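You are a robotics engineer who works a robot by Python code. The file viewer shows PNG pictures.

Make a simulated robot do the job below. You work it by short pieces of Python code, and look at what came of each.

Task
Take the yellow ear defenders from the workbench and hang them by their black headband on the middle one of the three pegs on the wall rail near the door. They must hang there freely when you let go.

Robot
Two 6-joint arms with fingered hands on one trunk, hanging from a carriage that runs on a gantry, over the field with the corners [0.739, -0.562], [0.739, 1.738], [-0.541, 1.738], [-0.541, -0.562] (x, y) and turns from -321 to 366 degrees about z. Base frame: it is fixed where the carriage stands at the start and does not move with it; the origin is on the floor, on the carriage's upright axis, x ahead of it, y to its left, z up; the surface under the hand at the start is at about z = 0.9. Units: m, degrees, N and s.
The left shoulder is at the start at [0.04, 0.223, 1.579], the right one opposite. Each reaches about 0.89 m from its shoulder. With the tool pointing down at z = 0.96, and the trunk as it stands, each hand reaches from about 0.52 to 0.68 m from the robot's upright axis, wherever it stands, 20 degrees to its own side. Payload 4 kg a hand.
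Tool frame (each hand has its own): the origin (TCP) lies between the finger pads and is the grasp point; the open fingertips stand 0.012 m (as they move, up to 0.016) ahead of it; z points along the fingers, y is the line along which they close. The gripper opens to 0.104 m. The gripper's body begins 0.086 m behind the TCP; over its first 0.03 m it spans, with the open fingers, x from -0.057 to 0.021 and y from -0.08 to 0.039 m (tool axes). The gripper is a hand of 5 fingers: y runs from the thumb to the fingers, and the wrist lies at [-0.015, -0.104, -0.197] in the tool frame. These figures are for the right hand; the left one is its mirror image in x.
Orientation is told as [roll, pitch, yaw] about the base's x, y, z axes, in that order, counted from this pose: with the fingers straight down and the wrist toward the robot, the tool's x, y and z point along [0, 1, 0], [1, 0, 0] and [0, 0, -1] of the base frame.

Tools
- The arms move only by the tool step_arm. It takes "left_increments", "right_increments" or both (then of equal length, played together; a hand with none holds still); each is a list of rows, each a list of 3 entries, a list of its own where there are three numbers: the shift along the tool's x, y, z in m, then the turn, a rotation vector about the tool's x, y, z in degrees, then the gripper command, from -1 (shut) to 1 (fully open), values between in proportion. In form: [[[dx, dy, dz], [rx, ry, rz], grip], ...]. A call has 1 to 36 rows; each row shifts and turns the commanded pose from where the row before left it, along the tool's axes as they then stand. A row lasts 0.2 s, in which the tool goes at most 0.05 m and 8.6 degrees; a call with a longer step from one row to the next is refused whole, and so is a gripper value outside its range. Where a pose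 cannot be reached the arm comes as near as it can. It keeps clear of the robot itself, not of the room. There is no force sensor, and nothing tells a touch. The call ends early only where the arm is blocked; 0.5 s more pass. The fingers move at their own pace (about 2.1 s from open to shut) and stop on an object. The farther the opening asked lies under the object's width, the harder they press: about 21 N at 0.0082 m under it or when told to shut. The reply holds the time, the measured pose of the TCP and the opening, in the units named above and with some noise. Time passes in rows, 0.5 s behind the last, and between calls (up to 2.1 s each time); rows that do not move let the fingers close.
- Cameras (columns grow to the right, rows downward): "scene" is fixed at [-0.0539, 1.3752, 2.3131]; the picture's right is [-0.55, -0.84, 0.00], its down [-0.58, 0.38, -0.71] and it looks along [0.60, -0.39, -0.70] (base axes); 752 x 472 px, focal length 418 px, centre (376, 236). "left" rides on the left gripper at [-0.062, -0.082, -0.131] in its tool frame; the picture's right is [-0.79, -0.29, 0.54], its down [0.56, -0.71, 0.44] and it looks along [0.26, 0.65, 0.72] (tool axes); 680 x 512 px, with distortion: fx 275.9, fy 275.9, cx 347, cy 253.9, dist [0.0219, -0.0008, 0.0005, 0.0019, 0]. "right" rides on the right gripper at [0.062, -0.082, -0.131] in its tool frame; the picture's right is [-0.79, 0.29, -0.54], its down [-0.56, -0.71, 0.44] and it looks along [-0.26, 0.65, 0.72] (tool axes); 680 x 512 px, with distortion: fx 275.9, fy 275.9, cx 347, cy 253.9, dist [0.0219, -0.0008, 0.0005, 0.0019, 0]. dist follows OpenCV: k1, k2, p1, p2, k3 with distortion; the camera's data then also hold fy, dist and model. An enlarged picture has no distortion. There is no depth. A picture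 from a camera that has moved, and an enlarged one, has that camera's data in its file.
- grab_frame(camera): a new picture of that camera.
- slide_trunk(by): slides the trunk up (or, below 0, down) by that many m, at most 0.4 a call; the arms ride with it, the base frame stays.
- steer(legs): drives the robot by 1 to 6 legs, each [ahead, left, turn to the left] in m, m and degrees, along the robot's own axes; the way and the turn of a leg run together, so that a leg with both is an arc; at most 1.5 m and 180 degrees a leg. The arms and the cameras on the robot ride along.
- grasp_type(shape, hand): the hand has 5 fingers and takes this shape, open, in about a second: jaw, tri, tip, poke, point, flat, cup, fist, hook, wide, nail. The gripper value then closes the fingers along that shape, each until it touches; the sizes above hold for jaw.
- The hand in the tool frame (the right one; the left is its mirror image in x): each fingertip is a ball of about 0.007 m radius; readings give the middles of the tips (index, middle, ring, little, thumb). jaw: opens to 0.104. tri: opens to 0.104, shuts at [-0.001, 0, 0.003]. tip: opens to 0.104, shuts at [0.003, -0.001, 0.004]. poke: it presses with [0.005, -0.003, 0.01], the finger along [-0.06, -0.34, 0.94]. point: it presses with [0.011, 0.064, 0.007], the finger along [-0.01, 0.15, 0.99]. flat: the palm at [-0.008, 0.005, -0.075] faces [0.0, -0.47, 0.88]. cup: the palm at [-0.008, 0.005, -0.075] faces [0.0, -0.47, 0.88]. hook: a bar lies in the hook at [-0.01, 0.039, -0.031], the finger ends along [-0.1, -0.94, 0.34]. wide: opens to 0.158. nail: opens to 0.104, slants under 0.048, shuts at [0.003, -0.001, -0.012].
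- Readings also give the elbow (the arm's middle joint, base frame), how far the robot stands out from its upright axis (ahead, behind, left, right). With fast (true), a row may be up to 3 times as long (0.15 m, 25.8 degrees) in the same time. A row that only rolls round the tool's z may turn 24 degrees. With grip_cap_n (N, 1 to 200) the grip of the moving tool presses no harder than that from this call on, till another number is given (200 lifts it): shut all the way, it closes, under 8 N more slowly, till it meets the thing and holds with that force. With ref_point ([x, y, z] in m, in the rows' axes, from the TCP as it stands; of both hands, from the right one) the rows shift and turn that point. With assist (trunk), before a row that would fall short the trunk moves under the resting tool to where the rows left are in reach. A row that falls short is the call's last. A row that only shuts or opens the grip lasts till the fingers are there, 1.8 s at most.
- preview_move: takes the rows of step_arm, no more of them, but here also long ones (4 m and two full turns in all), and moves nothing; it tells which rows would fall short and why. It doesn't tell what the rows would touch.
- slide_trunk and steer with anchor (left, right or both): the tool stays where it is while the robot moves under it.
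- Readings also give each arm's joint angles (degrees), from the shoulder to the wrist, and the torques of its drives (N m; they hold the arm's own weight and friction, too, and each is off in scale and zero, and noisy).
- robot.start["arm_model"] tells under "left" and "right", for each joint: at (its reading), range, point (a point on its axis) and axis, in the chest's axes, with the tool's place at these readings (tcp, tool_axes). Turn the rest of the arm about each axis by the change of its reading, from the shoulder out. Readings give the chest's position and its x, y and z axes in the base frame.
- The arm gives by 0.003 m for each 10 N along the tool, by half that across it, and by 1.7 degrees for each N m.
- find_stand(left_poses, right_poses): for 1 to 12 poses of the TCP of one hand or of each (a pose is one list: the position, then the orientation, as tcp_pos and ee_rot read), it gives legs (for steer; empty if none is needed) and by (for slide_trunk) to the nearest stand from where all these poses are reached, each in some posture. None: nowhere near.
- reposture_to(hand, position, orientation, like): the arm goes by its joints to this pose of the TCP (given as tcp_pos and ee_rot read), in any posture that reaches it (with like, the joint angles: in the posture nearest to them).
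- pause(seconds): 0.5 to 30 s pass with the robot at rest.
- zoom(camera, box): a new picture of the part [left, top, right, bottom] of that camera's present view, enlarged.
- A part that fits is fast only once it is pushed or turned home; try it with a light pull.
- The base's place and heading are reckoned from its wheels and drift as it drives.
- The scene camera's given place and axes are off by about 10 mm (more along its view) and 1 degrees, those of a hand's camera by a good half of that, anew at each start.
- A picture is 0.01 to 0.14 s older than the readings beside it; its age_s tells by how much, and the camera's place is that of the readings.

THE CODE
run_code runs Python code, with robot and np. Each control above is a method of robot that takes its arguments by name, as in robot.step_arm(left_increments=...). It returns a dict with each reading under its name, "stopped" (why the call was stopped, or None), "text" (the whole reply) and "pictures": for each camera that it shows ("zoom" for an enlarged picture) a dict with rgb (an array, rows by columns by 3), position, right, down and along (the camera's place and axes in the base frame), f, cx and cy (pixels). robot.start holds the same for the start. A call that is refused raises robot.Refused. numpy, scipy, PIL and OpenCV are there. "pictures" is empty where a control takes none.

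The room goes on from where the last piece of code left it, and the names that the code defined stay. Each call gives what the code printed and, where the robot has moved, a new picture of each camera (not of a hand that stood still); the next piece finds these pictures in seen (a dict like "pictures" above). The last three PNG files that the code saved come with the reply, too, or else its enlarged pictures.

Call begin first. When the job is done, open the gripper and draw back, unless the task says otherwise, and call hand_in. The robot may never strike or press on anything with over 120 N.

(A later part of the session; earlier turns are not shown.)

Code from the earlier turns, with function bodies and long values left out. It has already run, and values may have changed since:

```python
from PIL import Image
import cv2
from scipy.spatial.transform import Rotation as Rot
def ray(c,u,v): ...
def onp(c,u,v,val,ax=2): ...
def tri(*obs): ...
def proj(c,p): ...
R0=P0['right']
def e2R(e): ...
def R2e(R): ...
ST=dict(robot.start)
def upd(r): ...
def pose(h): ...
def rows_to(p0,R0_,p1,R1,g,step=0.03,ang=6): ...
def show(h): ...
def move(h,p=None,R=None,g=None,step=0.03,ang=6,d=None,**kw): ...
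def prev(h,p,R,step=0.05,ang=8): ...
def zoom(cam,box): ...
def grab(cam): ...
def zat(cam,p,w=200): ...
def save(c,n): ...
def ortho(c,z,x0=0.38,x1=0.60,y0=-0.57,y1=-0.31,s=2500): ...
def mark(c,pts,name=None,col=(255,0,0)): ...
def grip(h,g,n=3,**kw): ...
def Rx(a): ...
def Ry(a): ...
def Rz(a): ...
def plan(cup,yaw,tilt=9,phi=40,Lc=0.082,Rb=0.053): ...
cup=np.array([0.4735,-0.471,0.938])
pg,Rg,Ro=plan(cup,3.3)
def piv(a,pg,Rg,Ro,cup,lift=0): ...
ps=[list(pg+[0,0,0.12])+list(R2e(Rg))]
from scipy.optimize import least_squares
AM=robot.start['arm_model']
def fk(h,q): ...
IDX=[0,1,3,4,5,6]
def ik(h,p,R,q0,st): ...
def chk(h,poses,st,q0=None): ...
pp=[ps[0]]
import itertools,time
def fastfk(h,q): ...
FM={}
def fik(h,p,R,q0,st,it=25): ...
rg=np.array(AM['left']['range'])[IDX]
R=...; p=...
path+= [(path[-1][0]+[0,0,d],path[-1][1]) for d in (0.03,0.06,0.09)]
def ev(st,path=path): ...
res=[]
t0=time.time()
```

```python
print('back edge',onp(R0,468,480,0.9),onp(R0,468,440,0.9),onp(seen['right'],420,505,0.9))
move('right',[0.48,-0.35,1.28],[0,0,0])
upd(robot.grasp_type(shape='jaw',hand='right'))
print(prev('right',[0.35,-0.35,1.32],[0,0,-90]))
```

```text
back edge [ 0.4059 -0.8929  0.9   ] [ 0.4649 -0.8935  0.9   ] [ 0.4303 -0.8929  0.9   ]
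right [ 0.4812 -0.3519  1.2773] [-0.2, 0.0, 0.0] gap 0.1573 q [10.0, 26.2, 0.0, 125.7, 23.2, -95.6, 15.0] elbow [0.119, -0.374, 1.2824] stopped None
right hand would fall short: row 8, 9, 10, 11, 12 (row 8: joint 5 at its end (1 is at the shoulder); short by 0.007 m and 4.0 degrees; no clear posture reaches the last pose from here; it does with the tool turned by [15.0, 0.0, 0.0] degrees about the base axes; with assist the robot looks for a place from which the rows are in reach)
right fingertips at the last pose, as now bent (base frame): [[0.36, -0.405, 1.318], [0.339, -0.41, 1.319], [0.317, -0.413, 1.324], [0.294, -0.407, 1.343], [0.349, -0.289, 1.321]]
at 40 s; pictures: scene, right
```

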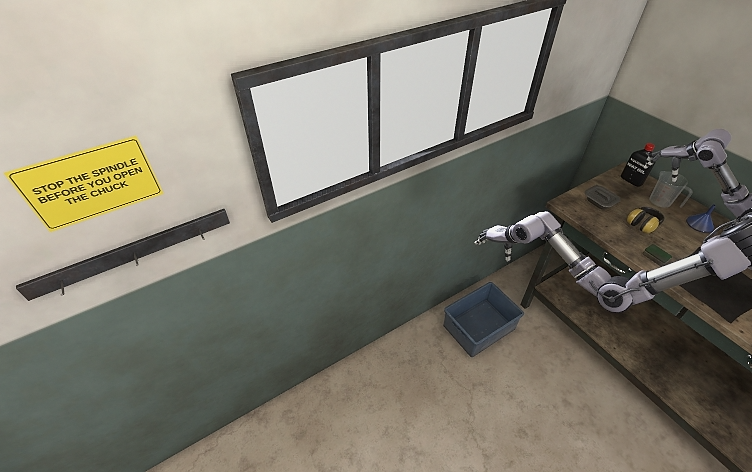

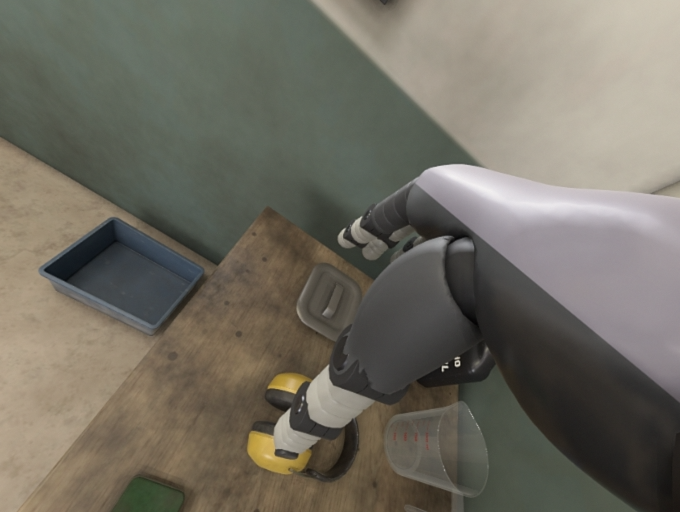

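```python
print(prev('left',[0.48,0.08,1.22],[0,0,-75]))
move('left',[0.48,0.08,1.22],[0,0,-75],step=0.04,ang=8)
```

```text
left hand would fall short: row 10 (row 10: the arm would meet the robot's body; short by 0.036 m and 7.0 degrees; another posture of the arm reaches the last pose; with assist the robot looks for a place from which the rows are in reach)
left fingertips at the last pose, as now bent (base frame): [[0.484, 0.022, 1.217], [0.504, 0.027, 1.216], [0.525, 0.032, 1.22], [0.547, 0.042, 1.238], [0.464, 0.138, 1.218]]
left [0.4913 0.1158 1.2163] [0.3, -0.1, -67.1] gap 0.1036 q [20.2, -12.0, 0.0, 108.8, 23.0, -110.4, -53.0] elbow [0.1851, 0.1524, 1.2735] stopped None
at 42 s; pictures: scene, right, left
```

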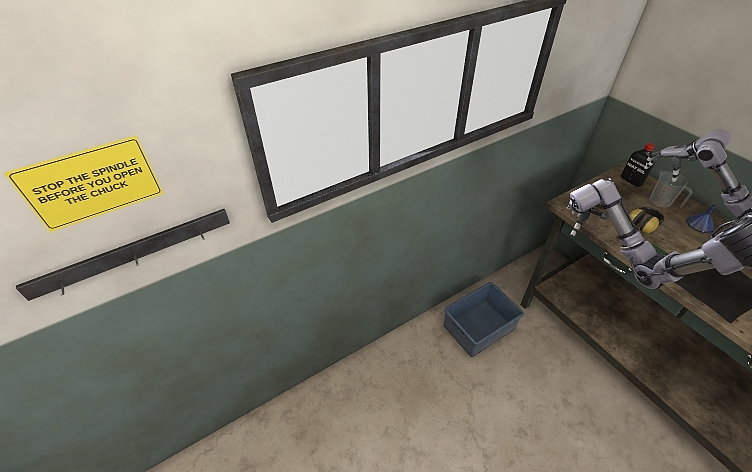

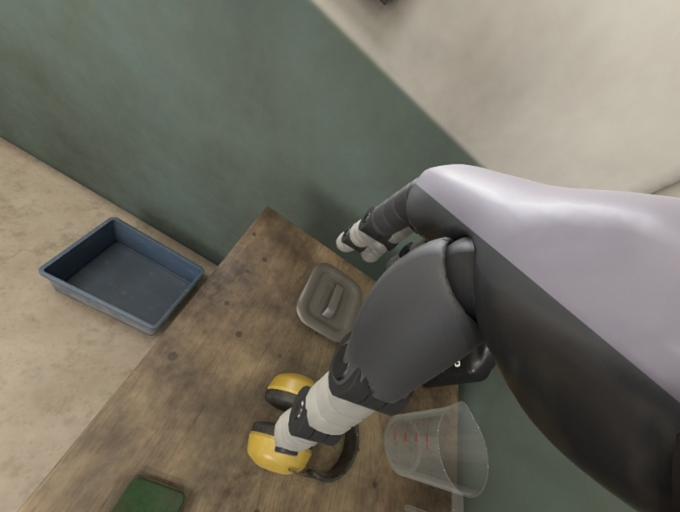

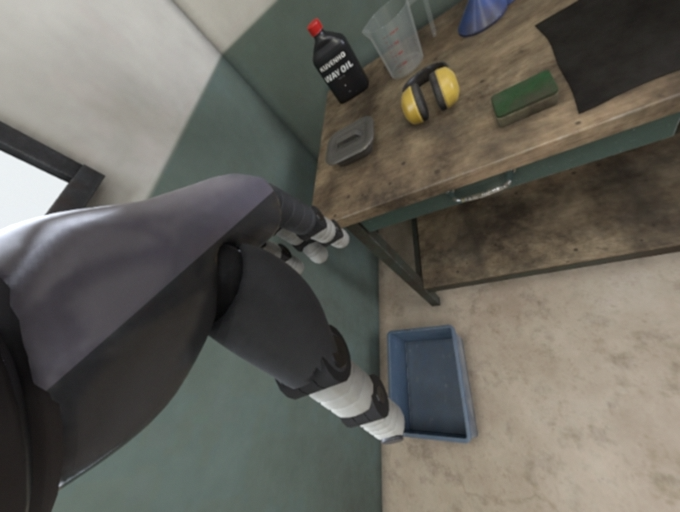

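```python
move('left',[0.56,0.27,1.25],[0,-15,-10],step=0.04,ang=8)
r=upd(robot.steer(legs=[[-0.1,0.15,0],[0,0,-60]]))
print(r['text'])
```

```text
left [0.5586 0.273  1.2488] [-0.4, -14.9, -9.6] gap 0.1036 q [12.2, 7.1, 0.0, 115.5, 13.8, -75.8, -4.6] elbow [0.1427, 0.2653, 1.2533] stopped None
time: 50.3
left_tcp_pos: [0.4148, -0.2019, 1.2473]
left_ee_rot: [-0.2, -14.8, -70.2]
left_finger_gap: 0.1036
left_shape: jaw
left_fingertips: [[-0.0107, 0.0589, 0.0037], [0.0101, 0.0591, 0.0039], [0.0307, 0.0587, -0.0004], [0.0553, 0.0544, -0.0178], [0.0001, -0.0587, 0.0021]]
left_joint angles: [12.3, 7.0, 0.0, 115.5, 13.6, -75.9, -4.8]
left_joint torques: [16.18, 2.38, -0.24, 6.51, -0.51, 1.09, 0.09]
left_elbow: [0.1975, 0.1565, 1.2539]
right_tcp_pos: [-0.167, -0.4444, 1.2771]
right_ee_rot: [0.0, -0.2, -60.5]
right_finger_gap: 0.0974
right_shape: jaw
right_fingertips: [[0.01, 0.0537, 0.0035], [-0.0093, 0.0591, 0.0039], [-0.031, 0.0587, 0.0], [-0.0551, 0.0549, -0.0195], [0.0001, -0.0607, 0.0008]]
right_joint angles: [9.9, 26.4, 0.0, 125.7, 23.4, -95.4, 15.1]
right_joint torques: [12.55, 7.1, 0.28, 5.81, -0.9, 0.64, -0.05]
right_elbow: [-0.3696, -0.1435, 1.2838]
trunk travel left (down, up): [-0.752, 0.048]
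robot x, y, heading: [-0.0963, 0.1486, -60.3]
stands out: [0.631, 0.094, 0.353, 0.447]
chest position: [-0.0991, 0.1488, 1.5788]
chest axes: [[0.4946, -0.8691, 0.0], [0.8691, 0.4946, -0.0002], [0.0002, 0.0001, 1.0]]
at 50 s; pictures: scene, right, left
```

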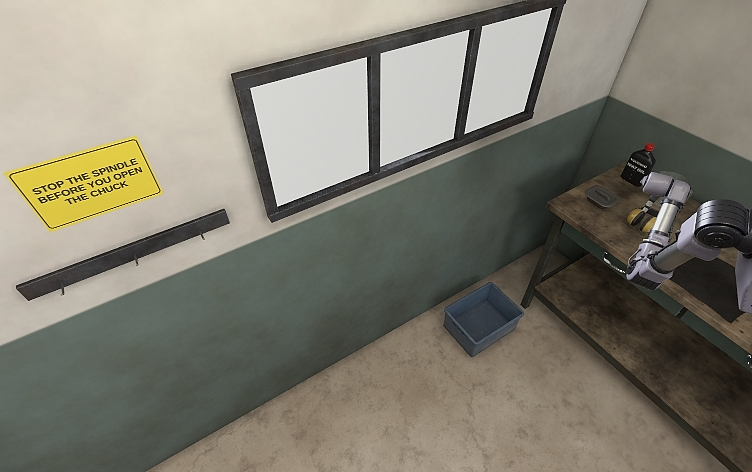

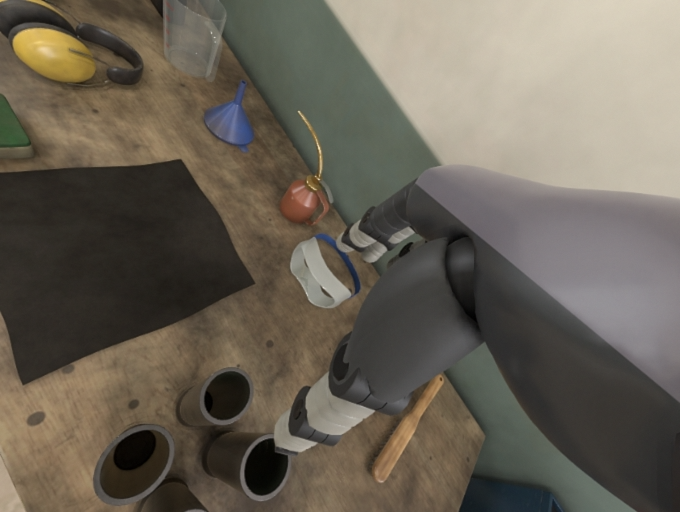

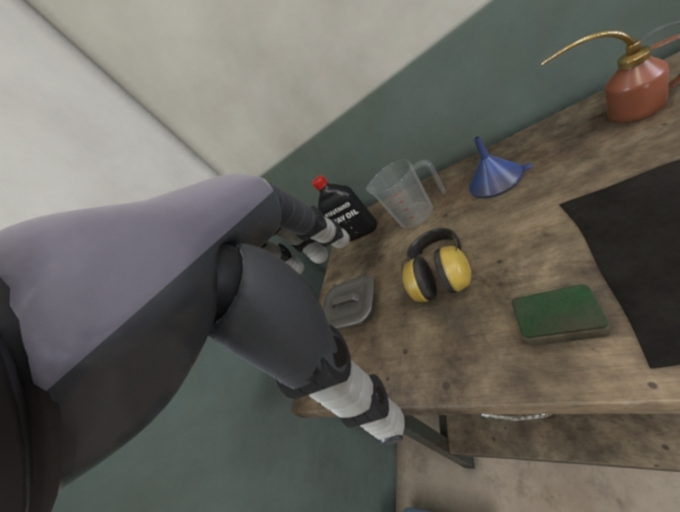

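```python
L0=seen['left'];Rr=seen['right']
print('oilcan tip',tri((L0,543,64),(Rr,300,112)),'funnel top',tri((L0,478,138),(Rr,243,82)))
print('pipes',onp(Rr,200,410,0.9),onp(Rr,225,460,0.9))
st=(-0.1,-0.3,-60,1.45)
for P in ([0.10,-0.66,1.2,0,-25,-20],[0.12,-0.68,1.2,0,-35,-10],[0.10,-0.70,1.22,0,-45,-10],[0.15,-0.68,1.2,0,-45,0]):
    q,e,el=fik('right',P[:3],e2R(P[3:]),ST['right_joint angles'],st,60);print(P,np.round(q),round(e,3),el)
print(prev('right',[0.10,-0.70+0.45,1.22+0.13],[0,-45,-10]))
```

```text
oilcan tip (array([ 0.1904, -0.761 ,  1.0808]), array([0.0003, 0.0003])) funnel top (array([ 0.3246, -0.7263,  1.0271]), array([0.0004, 0.0004]))
pipes [-0.1873 -0.4068  0.9   ] [-0.265  -0.4048  0.9   ]
[0.1, -0.66, 1.2, 0, -25, -20] [  -2.  -16.    0.  136. -155.   86.  141.] 0.0 [-0.1805 -0.4121  1.1189]
[0.12, -0.68, 1.2, 0, -35, -10] [  3. -23.   0. 138.  19. -99. -54.] 0.546 [-0.132  -0.4217  1.1356]
[0.1, -0.7, 1.22, 0, -45, -10] [ -1. -23.   0. 140.  39. -86. -46.] 0.074 [-0.144  -0.4008  1.1328]
[0.15, -0.68, 1.2, 0, -45, 0] [  2. -23.   0. 130.  42. -89. -53.] 0.187 [-0.1348 -0.4168  1.1348]
right hand would fall short: row 7, 8, 9 (row 7: the arm would meet the robot's body; short by 0.012 m and 2.0 degrees; another posture of the arm reaches the last pose; with assist the robot looks for a place from which the rows are in reach)
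right fingertips at the last pose, as now bent (base frame): [[0.141, -0.246, 1.386], [0.141, -0.266, 1.389], [0.135, -0.286, 1.392], [0.115, -0.307, 1.403], [0.058, -0.241, 1.307]]
at 53 s; pictures: scene
```

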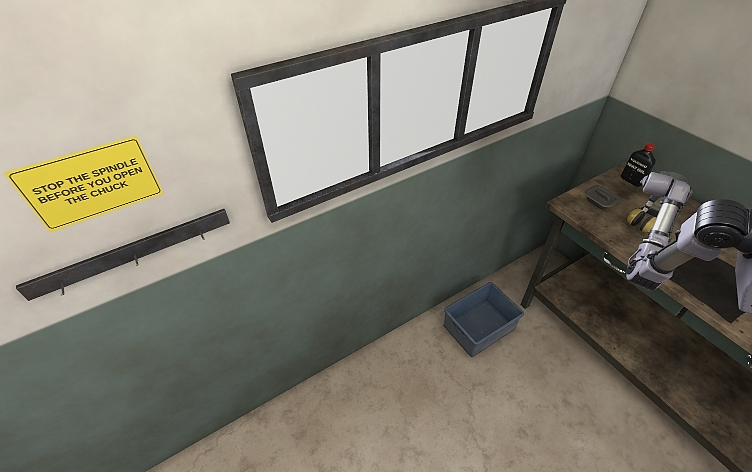

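```python
out=[]
for x,y,z,ro,pi,ya in itertools.product([-0.05,0.05,0.12],[-0.76,-0.70],[1.2,1.26],[0,-25,-50],[-20,-45],[-20,0,15]):
    R=e2R([ro,pi,ya])
    q,e,el=fik('right',[x,y,z],R,[0,45,0,120,20,-70,0],st,40)
    if e>3e-3: continue
    rg=np.array(AM['right']['range'])[IDX];mg=min((q[IDX]-rg[:,0]).min(),(rg[:,1]-q[IDX]).min())
    cam=dict(position=np.array([x,y,z])+R@[0.062,-0.082,-0.131],right=R@[-0.79,0.29,-0.54],down=R@[-0.56,-0.71,0.44],along=R@[-0.26,0.65,0.72],f=276,cx=347,cy=254)
    wr=np.array([x,y,z])+R@[-0.015,-0.104,-0.197]
    if mg>8 and el[2]>1.2 and wr[1]>-0.8: out.append(([x,y,z,ro,pi,ya],np.round(q),np.round(el,2),np.round(wr,2),np.round(proj(cam,[0.49,-0.56,0.95]))))
for o in out: print(*o)
```

```text
[-0.05, -0.76, 1.2, 0, -45, 0] [-11.  56.   0. 133. 106. -33. -48.] [-0.52 -0.58  1.25] [-0.26 -0.78  1.27] [177. 264.]
[-0.05, -0.76, 1.26, 0, -45, -20] [-15.  62.   0. 128. -92.  14. 151.] [-0.54 -0.59  1.29] [-0.26 -0.7   1.33] [ 47. 251.]
[-0.05, -0.7, 1.2, 0, -45, 15] [ -9.  55.   0. 133. 119. -46. -58.] [-0.52 -0.59  1.25] [-0.25 -0.77  1.27] [255. 305.]
at 53 s; pictures: none, as the robot has not moved
```

```python
R=Rz(-100)@e2R([0,-35,0])
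print(prev('right',[-0.33,-0.45,1.33],R))
move('right',[-0.33,-0.45,1.33],R,step=0.04,ang=8)
```

```text
right hand would fall short: row 5, 6, 7 (row 5: the arm can't take that pose from this posture; short by 0.008 m and 2.0 degrees; the last pose is in reach with the trunk moved by -0.35 m; with assist the robot looks for a place from which the rows are in reach)
right fingertips at the last pose, as now bent (base frame): [[-0.328, -0.498, 1.358], [-0.349, -0.498, 1.361], [-0.369, -0.492, 1.364], [-0.39, -0.474, 1.377], [-0.322, -0.402, 1.295]]
right [-0.2754 -0.4467  1.3123] [-2.9, -23.7, -86.1] gap 0.0974 q [-30.3, 68.2, 0.0, 135.1, -7.7, -68.9, 83.7] elbow [-0.5723, -0.1218, 1.4543] stopped None
at 56 s; pictures: scene, right
```

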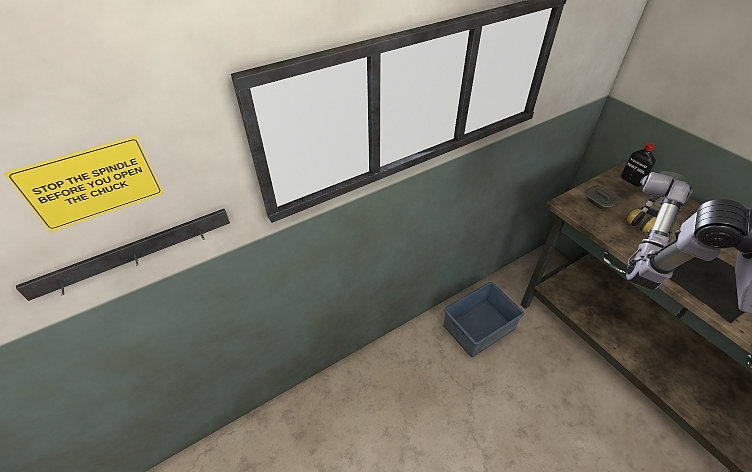

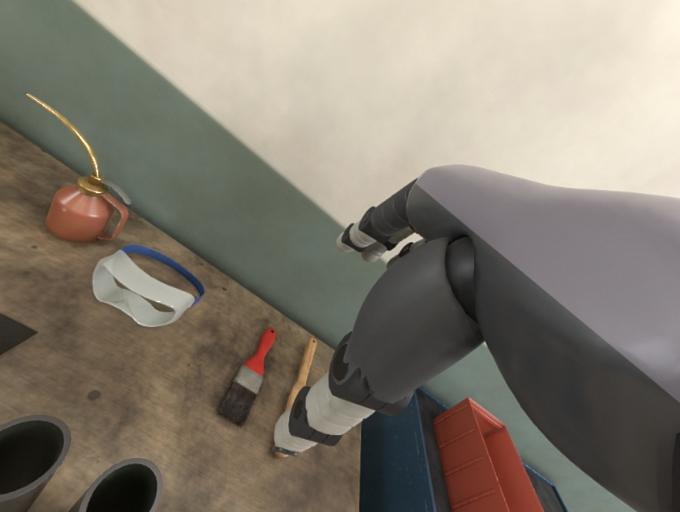

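```python
print('cab corner',tri((seen['right'],417,388),(Rr,552,490)))
P=[-0.05,-0.70+0.45,1.2+0.13]
print(prev('right',P,[0,-45,15]))
try:
    r=upd(robot.reposture_to(hand='right',position=P,orientation=[0,-45,15],like=[-9,55,0,133,119,-46,-58]));show('right');print(ST['stands out'])
except robot.Refused as e: print(e)
```

```text
cab corner (array([-0.9922, -1.0787,  0.8174]), array([0.0049, 0.0049]))
right hand would fall short: row 1, 2, 3, 4, 5, 6, 7 (row 1: the arm can't take that pose from this posture; short by 0.02 m and 7.0 degrees; another posture of the arm reaches the last pose; with assist the robot looks for a place from which the rows are in reach)
right fingertips at the last pose, as now bent (base frame): [[-0.015, -0.23, 1.365], [-0.006, -0.248, 1.369], [-0.003, -0.269, 1.372], [-0.013, -0.297, 1.383], [-0.092, -0.261, 1.287]]
right [-0.049  -0.2511  1.3292] [-0.2, -44.9, 15.1] gap 0.0974 q [-8.3, 53.7, 0.0, 132.9, 117.4, -47.1, -57.7] elbow [-0.5136, -0.1348, 1.3725] stopped None
[0.631, 0.094, 0.354, 0.582]
at 62 s; pictures: scene, right
```

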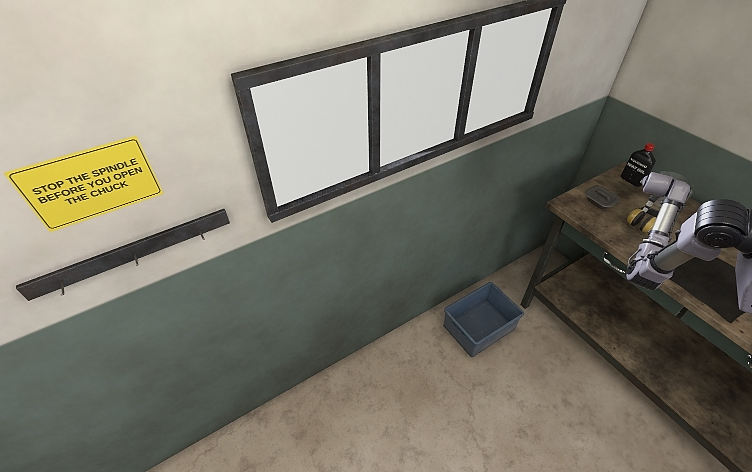

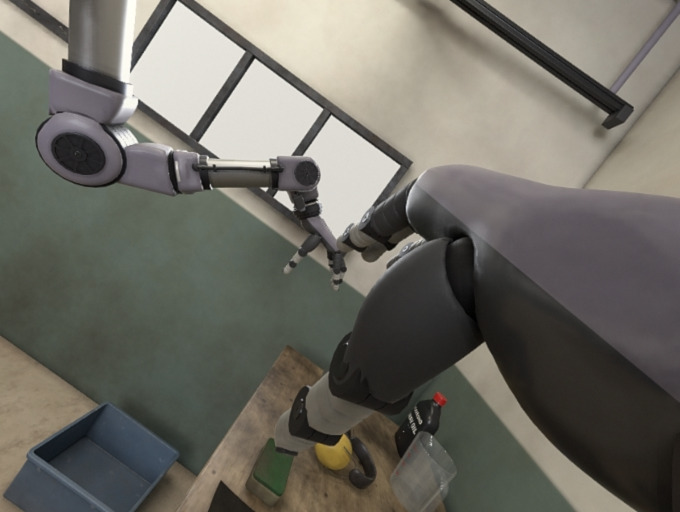

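```python
def drive(x,y,h=None,**kw):
    c=np.array(ST['chest position']);a=np.array(ST['chest axes'])
    h0=np.degrees(np.arctan2(a[0][1],a[0][0]))
    d=Rz(h0).T@np.array([x-c[0],y-c[1],0])
    legs=[[float(d[0]),float(d[1]),0.0]]
    if h is not None and abs(h-h0)>0.3: legs.append([0.0,0.0,float(h-h0)])
    r=upd(robot.steer(legs=legs,**kw));print('robot',ST['robot x, y, heading'],ST['chest position'],r['stopped']);return r
def stand():
    c=ST['chest position'];a=ST['chest axes']
    return (c[0],c[1],np.degrees(np.arctan2(a[0][1],a[0][0])),c[2])
move('left',[0.51,-0.12,1.25],[0,0,-46],step=0.04,ang=8)
drive(-0.1,-0.3)
r=upd(robot.slide_trunk(by=-0.128));print(stand());show('left');show('right')
```

```text
left [ 0.5108 -0.1203  1.2517] [0.0, 0.2, -45.8] gap 0.1036 q [16.8, 22.1, 0.0, 109.6, 12.2, -90.3, 19.1] elbow [0.284, 0.1825, 1.2837] stopped None
robot [-0.1044, -0.2826, -60.9] [-0.1037, -0.2828, 1.5787] None
(-0.1031, -0.2834, np.float64(-61.02052363193037), 1.4519)
left [ 0.5022 -0.5596  1.1241] [0.3, 0.1, -46.5] gap 0.1036 q [16.8, 22.0, 0.0, 109.8, 12.0, -90.3, 18.9] elbow [0.2836, -0.2532, 1.1526] stopped None
right [-0.0594 -0.6842  1.2018] [0.0, -44.9, 14.4] gap 0.0974 q [-8.3, 53.8, 0.0, 133.0, 117.3, -47.1, -57.4] elbow [-0.5212, -0.5623, 1.2469] stopped None
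at 70 s; pictures: scene, right, left
```

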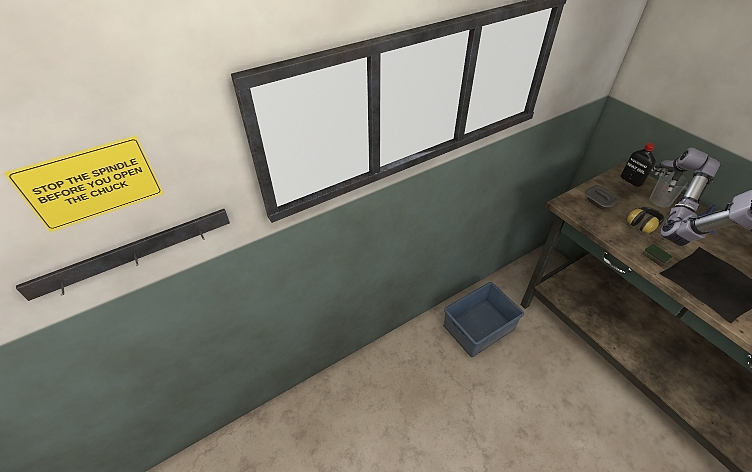

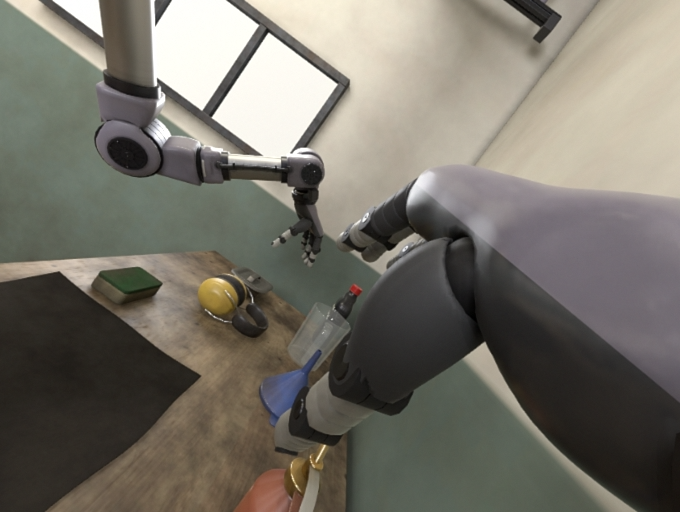

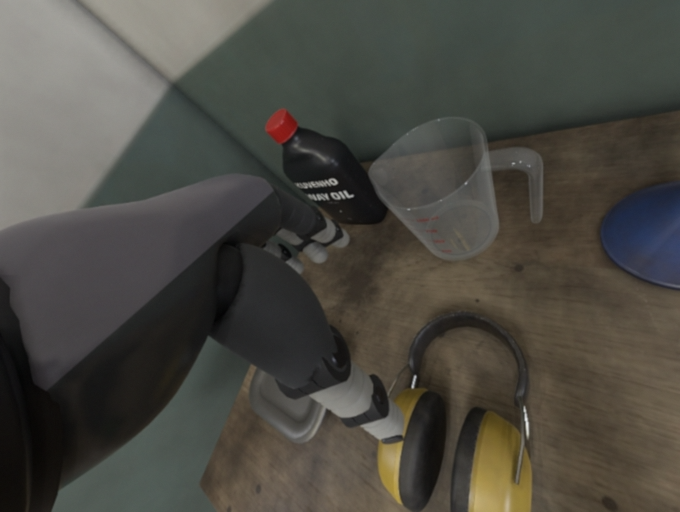

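```python
ED=np.array([0.478,-0.53,0.94])
U1=zat('left',ED,320);save(U1,'U1')
move('left',[0.535,-0.50,1.10],[0,0,-46])
U2=zat('left',ED,320);save(U2,'U2')
Image.fromarray(np.hstack([ortho(c,0.937,y0=-0.65,y1=-0.39) for c in (U1,U2)])).save('o.png')
print(U1['position'],U2['position'])
```

```text
left [ 0.536  -0.5012  1.1012] [-0.2, 0.1, -46.0] gap 0.1036 q [5.7, 38.1, 0.0, 111.6, 24.4, -79.5, 27.5] elbow [0.3225, -0.1583, 1.1864] stopped None
[ 0.4017 -0.5415  1.2547] [ 0.4354 -0.4855  1.2322]
at 74 s; pictures: scene, left, U1.png, U2.png, o.png
```

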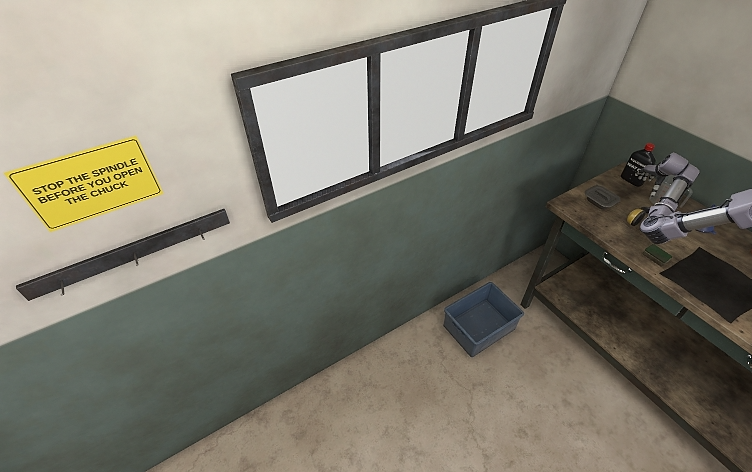

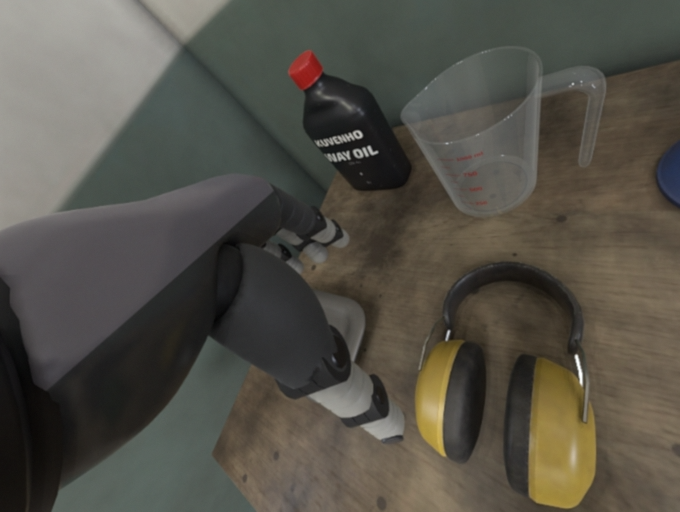

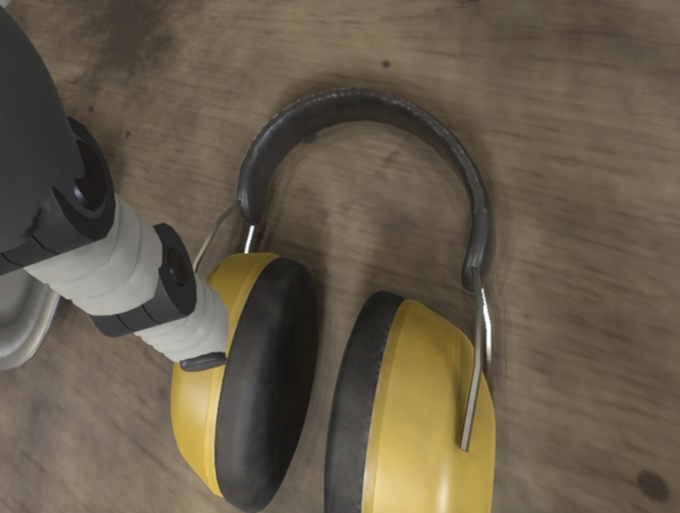

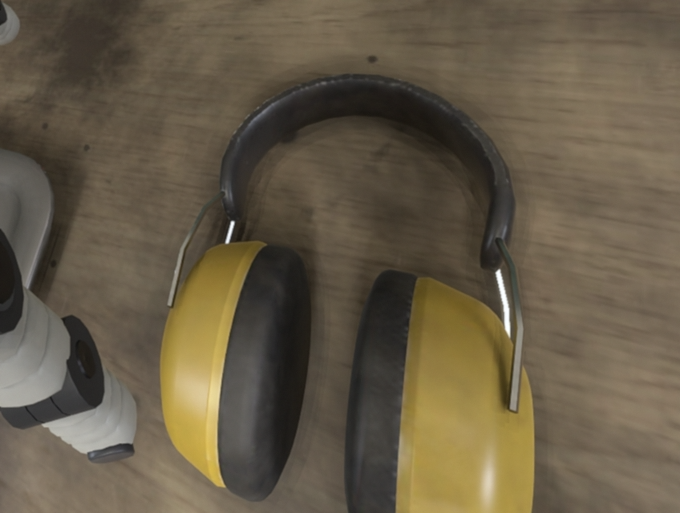

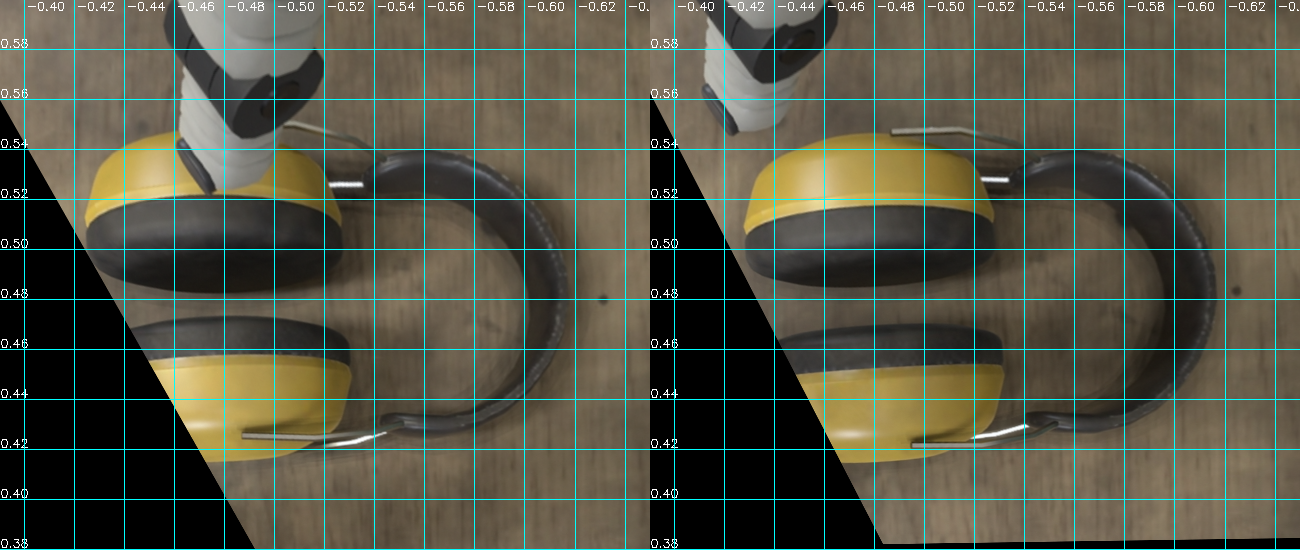

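```python
cup=np.array([0.479,-0.477,0.938])
pg,Rg,Ro=plan(cup,3.3);print(pg,R2e(Rg))
def piv2(a,yw,pg,Rg,Ro,cup,lift=0):
    p,R=piv(a,pg,Rg,Ro,cup,lift);Q=Rz(yw*min(1,a/60))
    return cup+Q@(p-cup),Q@R
for yw in np.arange(-6,6.1,1):
    path=[(pg+[0,0,0.10],Rg),(pg+[0,0,0.05],Rg)]+[piv2(a,yw,pg,Rg,Ro,cup) for a in np.linspace(0,99,23)]
    path+= [(path[-1][0]+[0,0,d],path[-1][1]) for d in (0.03,0.06,0.09)]
    r=ev(stand(),path)
    print(yw,None if r is None else (round(r[0],1),round(r[1]),round(r[2],2),np.round(r[4][-4])))
move('left',pg-Rg[:,2]*0.085,Rg,g=-0.2)
upd(robot.pause(seconds=0.6));print(ST['left_fingertips'],ST['left_finger_gap'])
```

```text
[ 0.52   -0.5961  0.9198] [  5.8131   6.8826 -46.3501]
-6.0 None
-5.0 None
-4.0 None
-3.0 None
-2.0 None
-1.0 None
0.0 (np.float64(42.5), 33, np.float64(1.13), array([-11.,  25.,  72.,  19.,  55.,  55.]))
1.0 None
2.0 None
3.0 None
4.0 None
5.0 None
6.0 None
left [ 0.5178 -0.6064  1.0015] [5.9, 6.7, -46.4] gap 0.0416 q [23.9, 10.4, 0.0, 79.6, -1.6, -75.1, 10.6] elbow [0.2449, -0.3241, 1.1524] stopped None
[[-0.008, 0.0279, 0.0043], [0.0098, 0.0287, 0.0026], [0.0288, 0.0273, -0.0003], [0.0495, 0.0289, -0.0121], [-0.0003, -0.0282, 0.0031]] 0.0416
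at 79 s; pictures: scene, left
```

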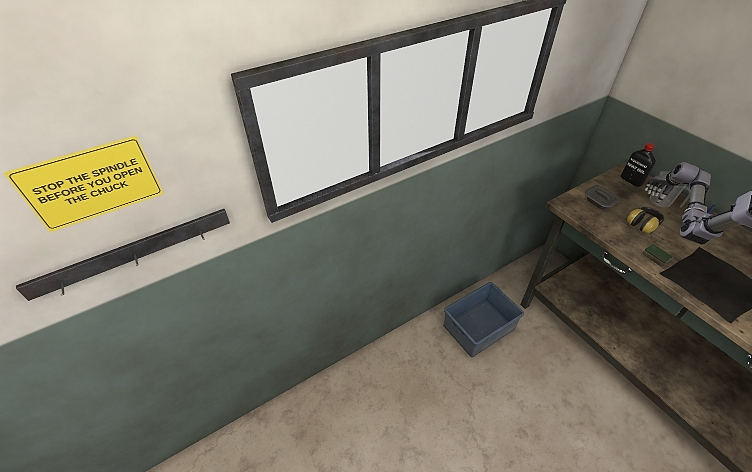

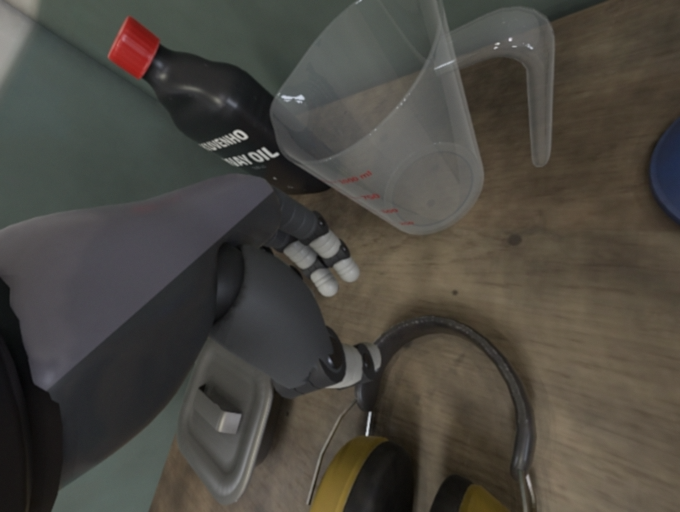

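```python
c=seen['left']
print('spout',tri((c,275,115),(L0,367,189)),'rim front',onp(c,350,152,1.05),onp(c,310,160,1.05),onp(c,400,110,1.05))
def jac(h,q):
    a,b,ax,pt=fastfk(h,q);return np.vstack([np.cross(ax,a-pt).T*4,ax.T])
for yw in (-10,-3,0,3,10,20):
    q=ST['left_joint angles'];print('yw',yw)
    for a in np.linspace(0,99,23):
        p,R=piv2(a,yw,pg,Rg,Ro,cup);q,e,el=fik('left',p,R,q,stand(),40)
        if a>35 and round(a/4.5)%2==0: print('  ',a,np.round(q[IDX]),round(e,3),round(np.linalg.det(jac('left',q)),3))
```

```text
spout (array([ 0.5939, -0.7302,  1.0422]), array([0.0019, 0.0019])) rim front [ 0.5005 -0.6773  1.05  ] [ 0.5271 -0.6772  1.05  ] [ 0.4787 -0.6932  1.05  ]
yw -10
   36.0 [  1.  24.  94.  29. -35.  14.] 0.0 1.34
   45.0 [ -4.  29.  97.  40. -25.  12.] 0.0 0.996
   54.0 [ -8.  34.  99.  60. -14.   1.] 0.0 0.616
   63.0 [ -9.  48.  91. 152. -13. -75.] 0.0 0.318
   72.0 [-10.  48.  80. 164. -28. -99.] 0.357 0.952
   81.0 [ -10.   47.   71.  164.  -43. -103.] 0.558 1.434
   90.0 [  -9.   45.   62.  164.  -57. -102.] 0.673 1.772
   99.0 [ -6.  42.  51. 164. -71. -99.] 0.746 1.859
yw -3
   36.0 [  1.  23.  94.  22. -35.  21.] 0.0 1.313
   45.0 [ -4.  27.  96.  28. -24.  23.] 0.0 0.952
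   54.0 [ -8.  30.  97.  36. -12.  22.] 0.0 0.594
   63.0 [-12.  35.  99.  63.  -1.   3.] 0.0 0.2
   72.0 [-15.  28.  93.   9.  12.  53.] 0.083 -0.294
   81.0 [-13.  29.  83.  13.  32.  55.] 0.0 -1.013
   90.0 [-12.  27.  77.  15.  44.  57.] 0.0 -1.466
   99.0 [-10.  25.  69.  15.  57.  60.] 0.0 -1.868
yw 0
   36.0 [  1.  23.  93.  19. -34.  24.] 0.0 1.302
   45.0 [ -4.  26.  96.  22. -23.  28.] 0.0 0.927
   54.0 [ -8.  28.  96.  25. -11.  31.] 0.0 0.538
   63.0 [-12.  30.  96.  30.   1.  31.] 0.0 0.163
   72.0 [-14.  29.  91.  20.  16.  44.] 0.0 -0.38
   81.0 [-14.  29.  86.  20.  29.  47.] 0.0 -0.857
   90.0 [-13.  27.  80.  19.  42.  51.] 0.0 -1.36
   99.0 [-11.  25.  72.  19.  55.  55.] 0.0 -1.813
yw 3
   36.0 [  1.  22.  93.  16. -34.  26.] 0.0 1.291
   45.0 [ -4.  25.  95.  17. -23.  33.] 0.0 0.899
   54.0 [ -8.  27.  94.  12. -10.  42.] 0.0 0.443
   63.0 [-11.  26.  91.  -1.   5.  59.] 0.092 -0.158
   72.0 [-15.  32.  98.  51.  12.  16.] 0.001 -0.166
   81.0 [-15.  28.  90.  29.  27.  38.] 0.001 -0.717
   90.0 [-15.  26.  83.  25.  40.  45.] 0.0 -1.262
   99.0 [-12.  24.  75.  22.  53.  51.] 0.0 -1.758
yw 10
   36.0 [  1.  21.  92.   9. -34.  33.] 0.0 1.268
   45.0 [ -4.  23.  93.   4. -22.  45.] 0.0 0.831
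   54.0 [ -8.  26.  86. -35.  -6.  91.] 0.003 0.012
   63.0 [-12.  22.  94.   4.  -2.  51.] 0.298 0.127
   72.0 [-15.  21.  97.  14.   8.  42.] 0.352 -0.165
   81.0 [-18.  29.  97.  55.  25.  12.] 0.0 -0.597
   90.0 [-17.  25.  89.  38.  37.  29.] 0.0 -1.099
   99.0 [-15.  23.  81.  31.  51.  39.] 0.0 -1.647
yw 20
   36.0 [  1.  20.  90.  -0. -34.  43.] 0.0 1.253
   45.0 [ -4.  22.  91. -13. -24.  62.] 0.0 0.785
   54.0 [ -8.  27.  85. -58. -13. 116.] 0.001 0.333
   63.0 [-12.  33.  83. -98. -18. 166.] 0.0 0.788
   72.0 [ -15.   36.   83. -114.  -27.  172.] 0.29 1.22
   81.0 [ -17.   36.   81. -123.  -37.  172.] 0.513 1.64
   90.0 [ -17.   35.   77. -129.  -48.  172.] 0.676 2.052
   99.0 [ -17.   33.   72. -133.  -60.  172.] 0.812 2.426
at 79 s; pictures: none, as the robot has not moved
```

```python
def bandpts(cup,Ro,dz=0.0175,Rb=0.053,Lc=0.082):
    return [cup+Ro@np.array([Rb*np.sin(t),-Lc-Rb*np.cos(t),dz]) for t in np.radians(np.arange(-90,91,10))]
move('left',pg-Rg[:,2]*0.036,Rg,step=0.015)
c=zat('left',pg+[-0.02,0.01,0.02],300)
p,R=pose('left')
im=mark(c,bandpts(cup,Ro)+[p+R@np.array(t) for t in ST['left_fingertips']],'m')
save(zat('right',pg+[-0.02,0.04,0.04],150),'r')
```

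```text
left [ 0.5224 -0.6037  0.9559] [5.8, 6.9, -46.3] gap 0.0416 q [23.3, 10.2, 0.0, 71.9, -1.8, -66.9, 11.0] elbow [0.2436, -0.3228, 1.1512] stopped None
at 83 s; pictures: scene, left, m.png, r.png
```

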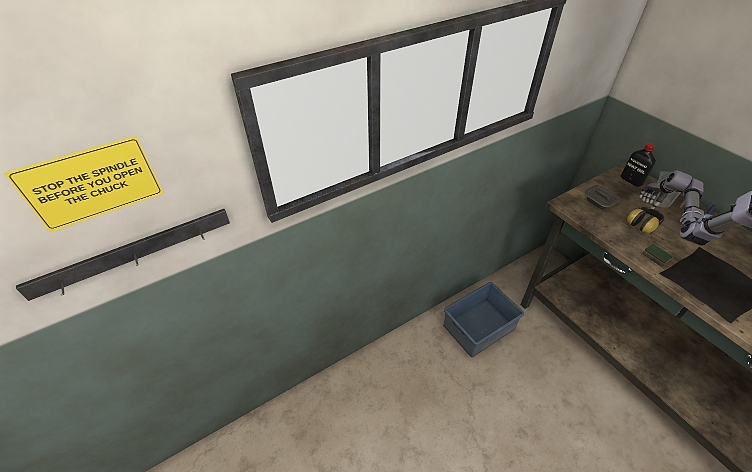

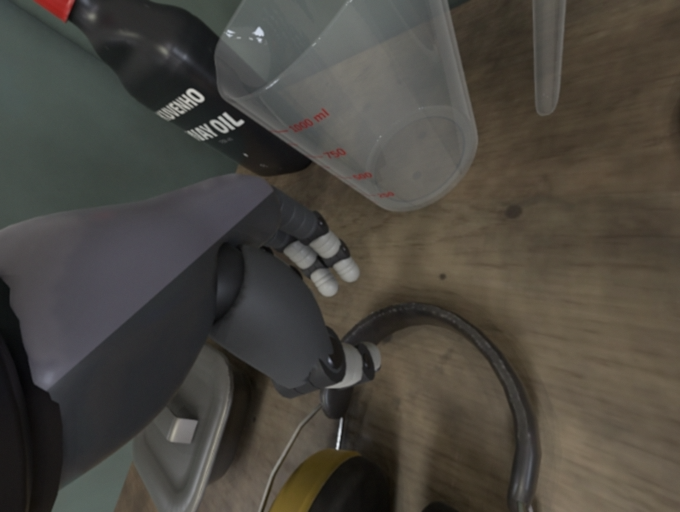

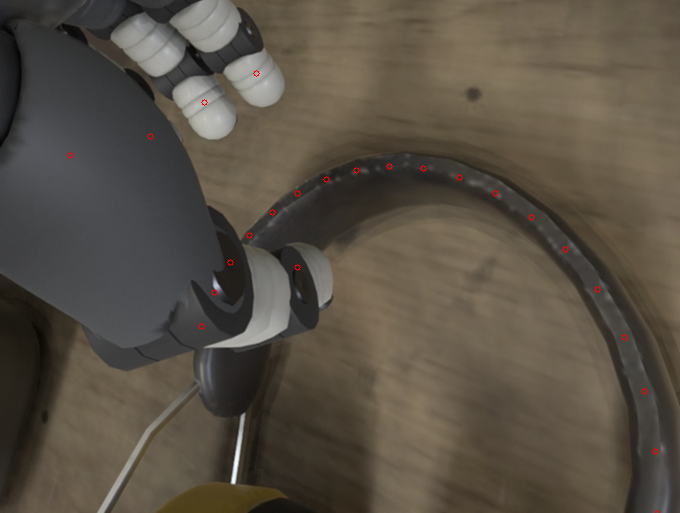

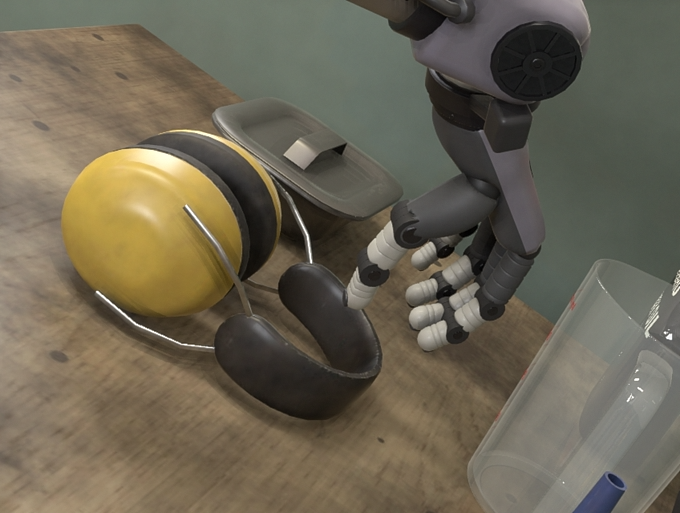

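```python
pg=cup+Ro@np.array([0.053*np.sin(np.radians(32)),-0.082-0.053*np.cos(np.radians(32)),0.0005])
print(pg)
move('left',pg-Rg[:,2]*0.015,Rg,step=0.008)
move('left',pg,Rg,step=0.005)
c=zat('left',pg+[-0.02,0.01,0.01],300)
p,R=pose('left')
im=mark(c,bandpts(cup,Ro),'m')
save(zat('right',pg+[-0.02,0.04,0.04],150),'r');print(ST['left_fingertips'],ST['left_joint torques'])
```

```text
[ 0.5143 -0.6006  0.9186]
left [ 0.5149 -0.6009  0.9334] [5.8, 6.9, -46.4] gap 0.0416 q [22.2, 9.3, 0.0, 69.6, -2.9, -63.5, 11.6] elbow [0.2342, -0.3207, 1.1494] stopped None
left [ 0.5146 -0.6001  0.9197] [5.8, 6.9, -46.4] gap 0.0416 q [22.3, 9.1, 0.0, 66.7, -3.2, -60.8, 11.9] elbow [0.2323, -0.3233, 1.1491] stopped None
[[-0.008, 0.0279, 0.0043], [0.0098, 0.0287, 0.0026], [0.0288, 0.0273, -0.0003], [0.0495, 0.0289, -0.0121], [-0.0003, -0.0282, 0.0031]] [21.49, 3.47, -0.07, 6.93, -0.92, 0.65, 0.04]
at 88 s; pictures: scene, left, m.png, r.png
```

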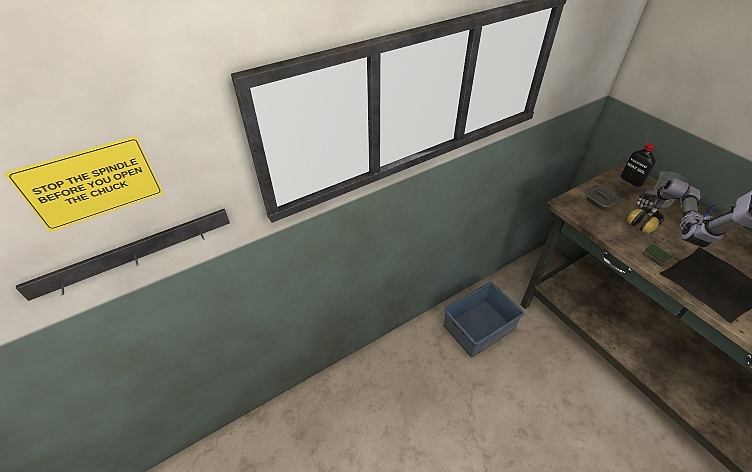

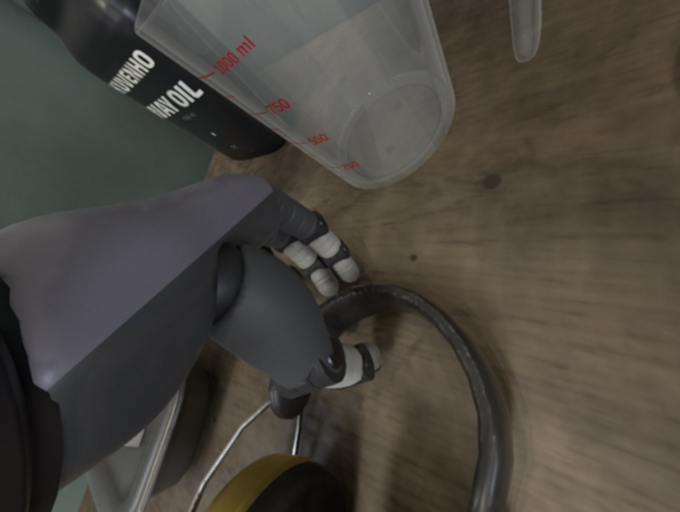

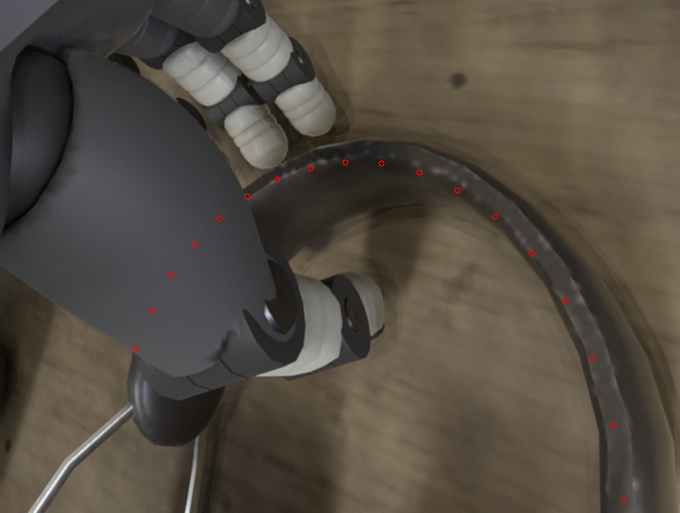

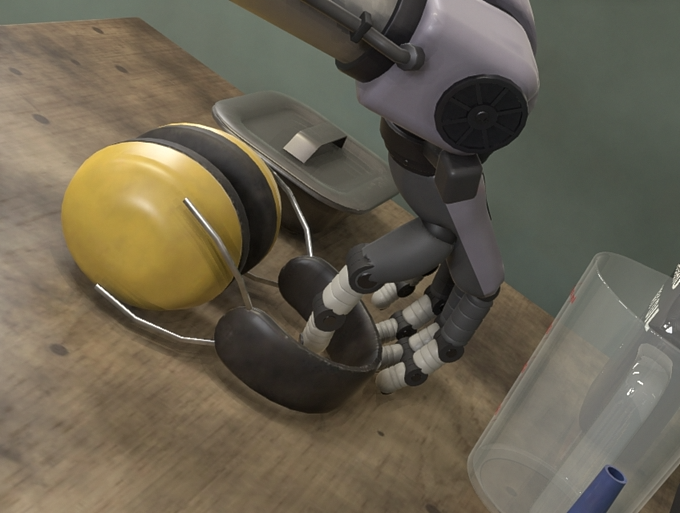

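```python
grip('left',-0.7,2)
grip('left',-1,4)
c=zat('left',pg+[-0.02,0.01,0.01],300);G0=c
im=mark(c,bandpts(cup,Ro),'m')
save(zat('right',pg+[-0.02,0.04,0.04],150),'r');print(ST['left_joint torques'])
p0,R0g=pose('left');stn=stand()
def fkw(h,q,st):
    a,b,_,_=fastfk(h,q);C=Rz(st[2]);return C@a+np.array([st[0],st[1],st[3]]),C@b
a_,b_=fkw('left',ST['left_joint angles'],stn);print('model err',a_-p0,np.degrees(Rot.from_matrix(b_@R0g.T).as_rotvec()))
def pathrows(h,path,g):
    p,R=pose(h);rows=[]
    for p1,R1 in path:
        rows+=rows_to(p,R,p1,R1,g,0.05,8.5);p,R=p1,R1
    return rows
for yw in (-3,-2,-1,0,1,2,3):
    path=[piv2(a,yw,p0,R0g,Ro,cup) for a in np.linspace(0,99,23)[1:]]
    print(yw,robot.preview_move(left_increments=pathrows('left',path,-1))['text'].split('\n')[0])
```

```text
left [ 0.5146 -0.6     0.9198] [5.8, 6.9, -46.4] gap 0.0156 q [22.3, 9.1, 0.0, 66.7, -3.2, -60.8, 11.9] elbow [0.2379, -0.3216, 1.1471] stopped None
[[-0.0068, 0.0152, 0.0037], [0.0099, 0.0148, 0.005], [0.0272, 0.0149, 0.0018], [0.047, 0.0167, -0.0118], [-0.0003, -0.0159, 0.0029]]
left [ 0.5142 -0.5997  0.9192] [6.0, 6.9, -46.5] gap 0.0063 q [22.2, 9.1, 0.0, 66.8, -3.2, -60.7, 11.8] elbow [0.2335, -0.3222, 1.1489] stopped None
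[[-0.0057, 0.0119, 0.0038], [0.0099, 0.0114, 0.0032], [0.0272, 0.0065, 0.0003], [0.0444, 0.0064, -0.012], [0.0, -0.0093, 0.0015]]
[21.48, 3.39, -0.19, 6.57, -0.8, 0.72, 0.14]
model err [ 0.0009 -0.0003 -0.0006] [-0.1419  0.0513  0.0183]
-3 left hand would fall short: row 15, 16, 17, 18, 19, 20, 21, 22 (row 15: the arm can't take that pose from this posture; short by 0.005 m and 2.0 degrees; another posture of the arm reaches the last pose; with assist the robot looks for a place from which the rows are in reach)
-2 left hand would fall short: row 15, 16, 17, 18, 19, 20, 21, 22 (row 15: the arm can't take that pose from this posture; short by 0.003 m and 1.0 degrees; another posture of the arm reaches the last pose; with assist the robot looks for a place from which the rows are in reach)
-1 left hand would fall short: row 16, 17, 18 (row 16: the arm can't take that pose from this posture; short by 0.009 m and 4.0 degrees; another posture of the arm reaches the last pose; with assist the robot looks for a place from which the rows are in reach)
0 every row is in reach
1 left hand would fall short: row 14, 15, 16 (row 14: the arm can't take that pose from this posture; short by 0.005 m and 2.0 degrees; another posture of the arm reaches the last pose; with assist the robot looks for a place from which the rows are in reach)
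2 left hand would fall short: row 14, 15, 16, 17, 18, 19, 20 (row 14: the arm can't take that pose from this posture; short by 0.01 m and 3.0 degrees; another posture of the arm reaches the last pose; with assist the robot looks for a place from which the rows are in reach)
3 left hand would fall short: row 14, 15, 16, 17, 18, 19, 20, 21, 22 (row 14: the arm can't take that pose from this posture; short by 0.013 m and 5.0 degrees; another posture of the arm reaches the last pose; with assist the robot looks for a place from which the rows are in reach)
at 96 s; pictures: scene, left, m.png, r.png
```

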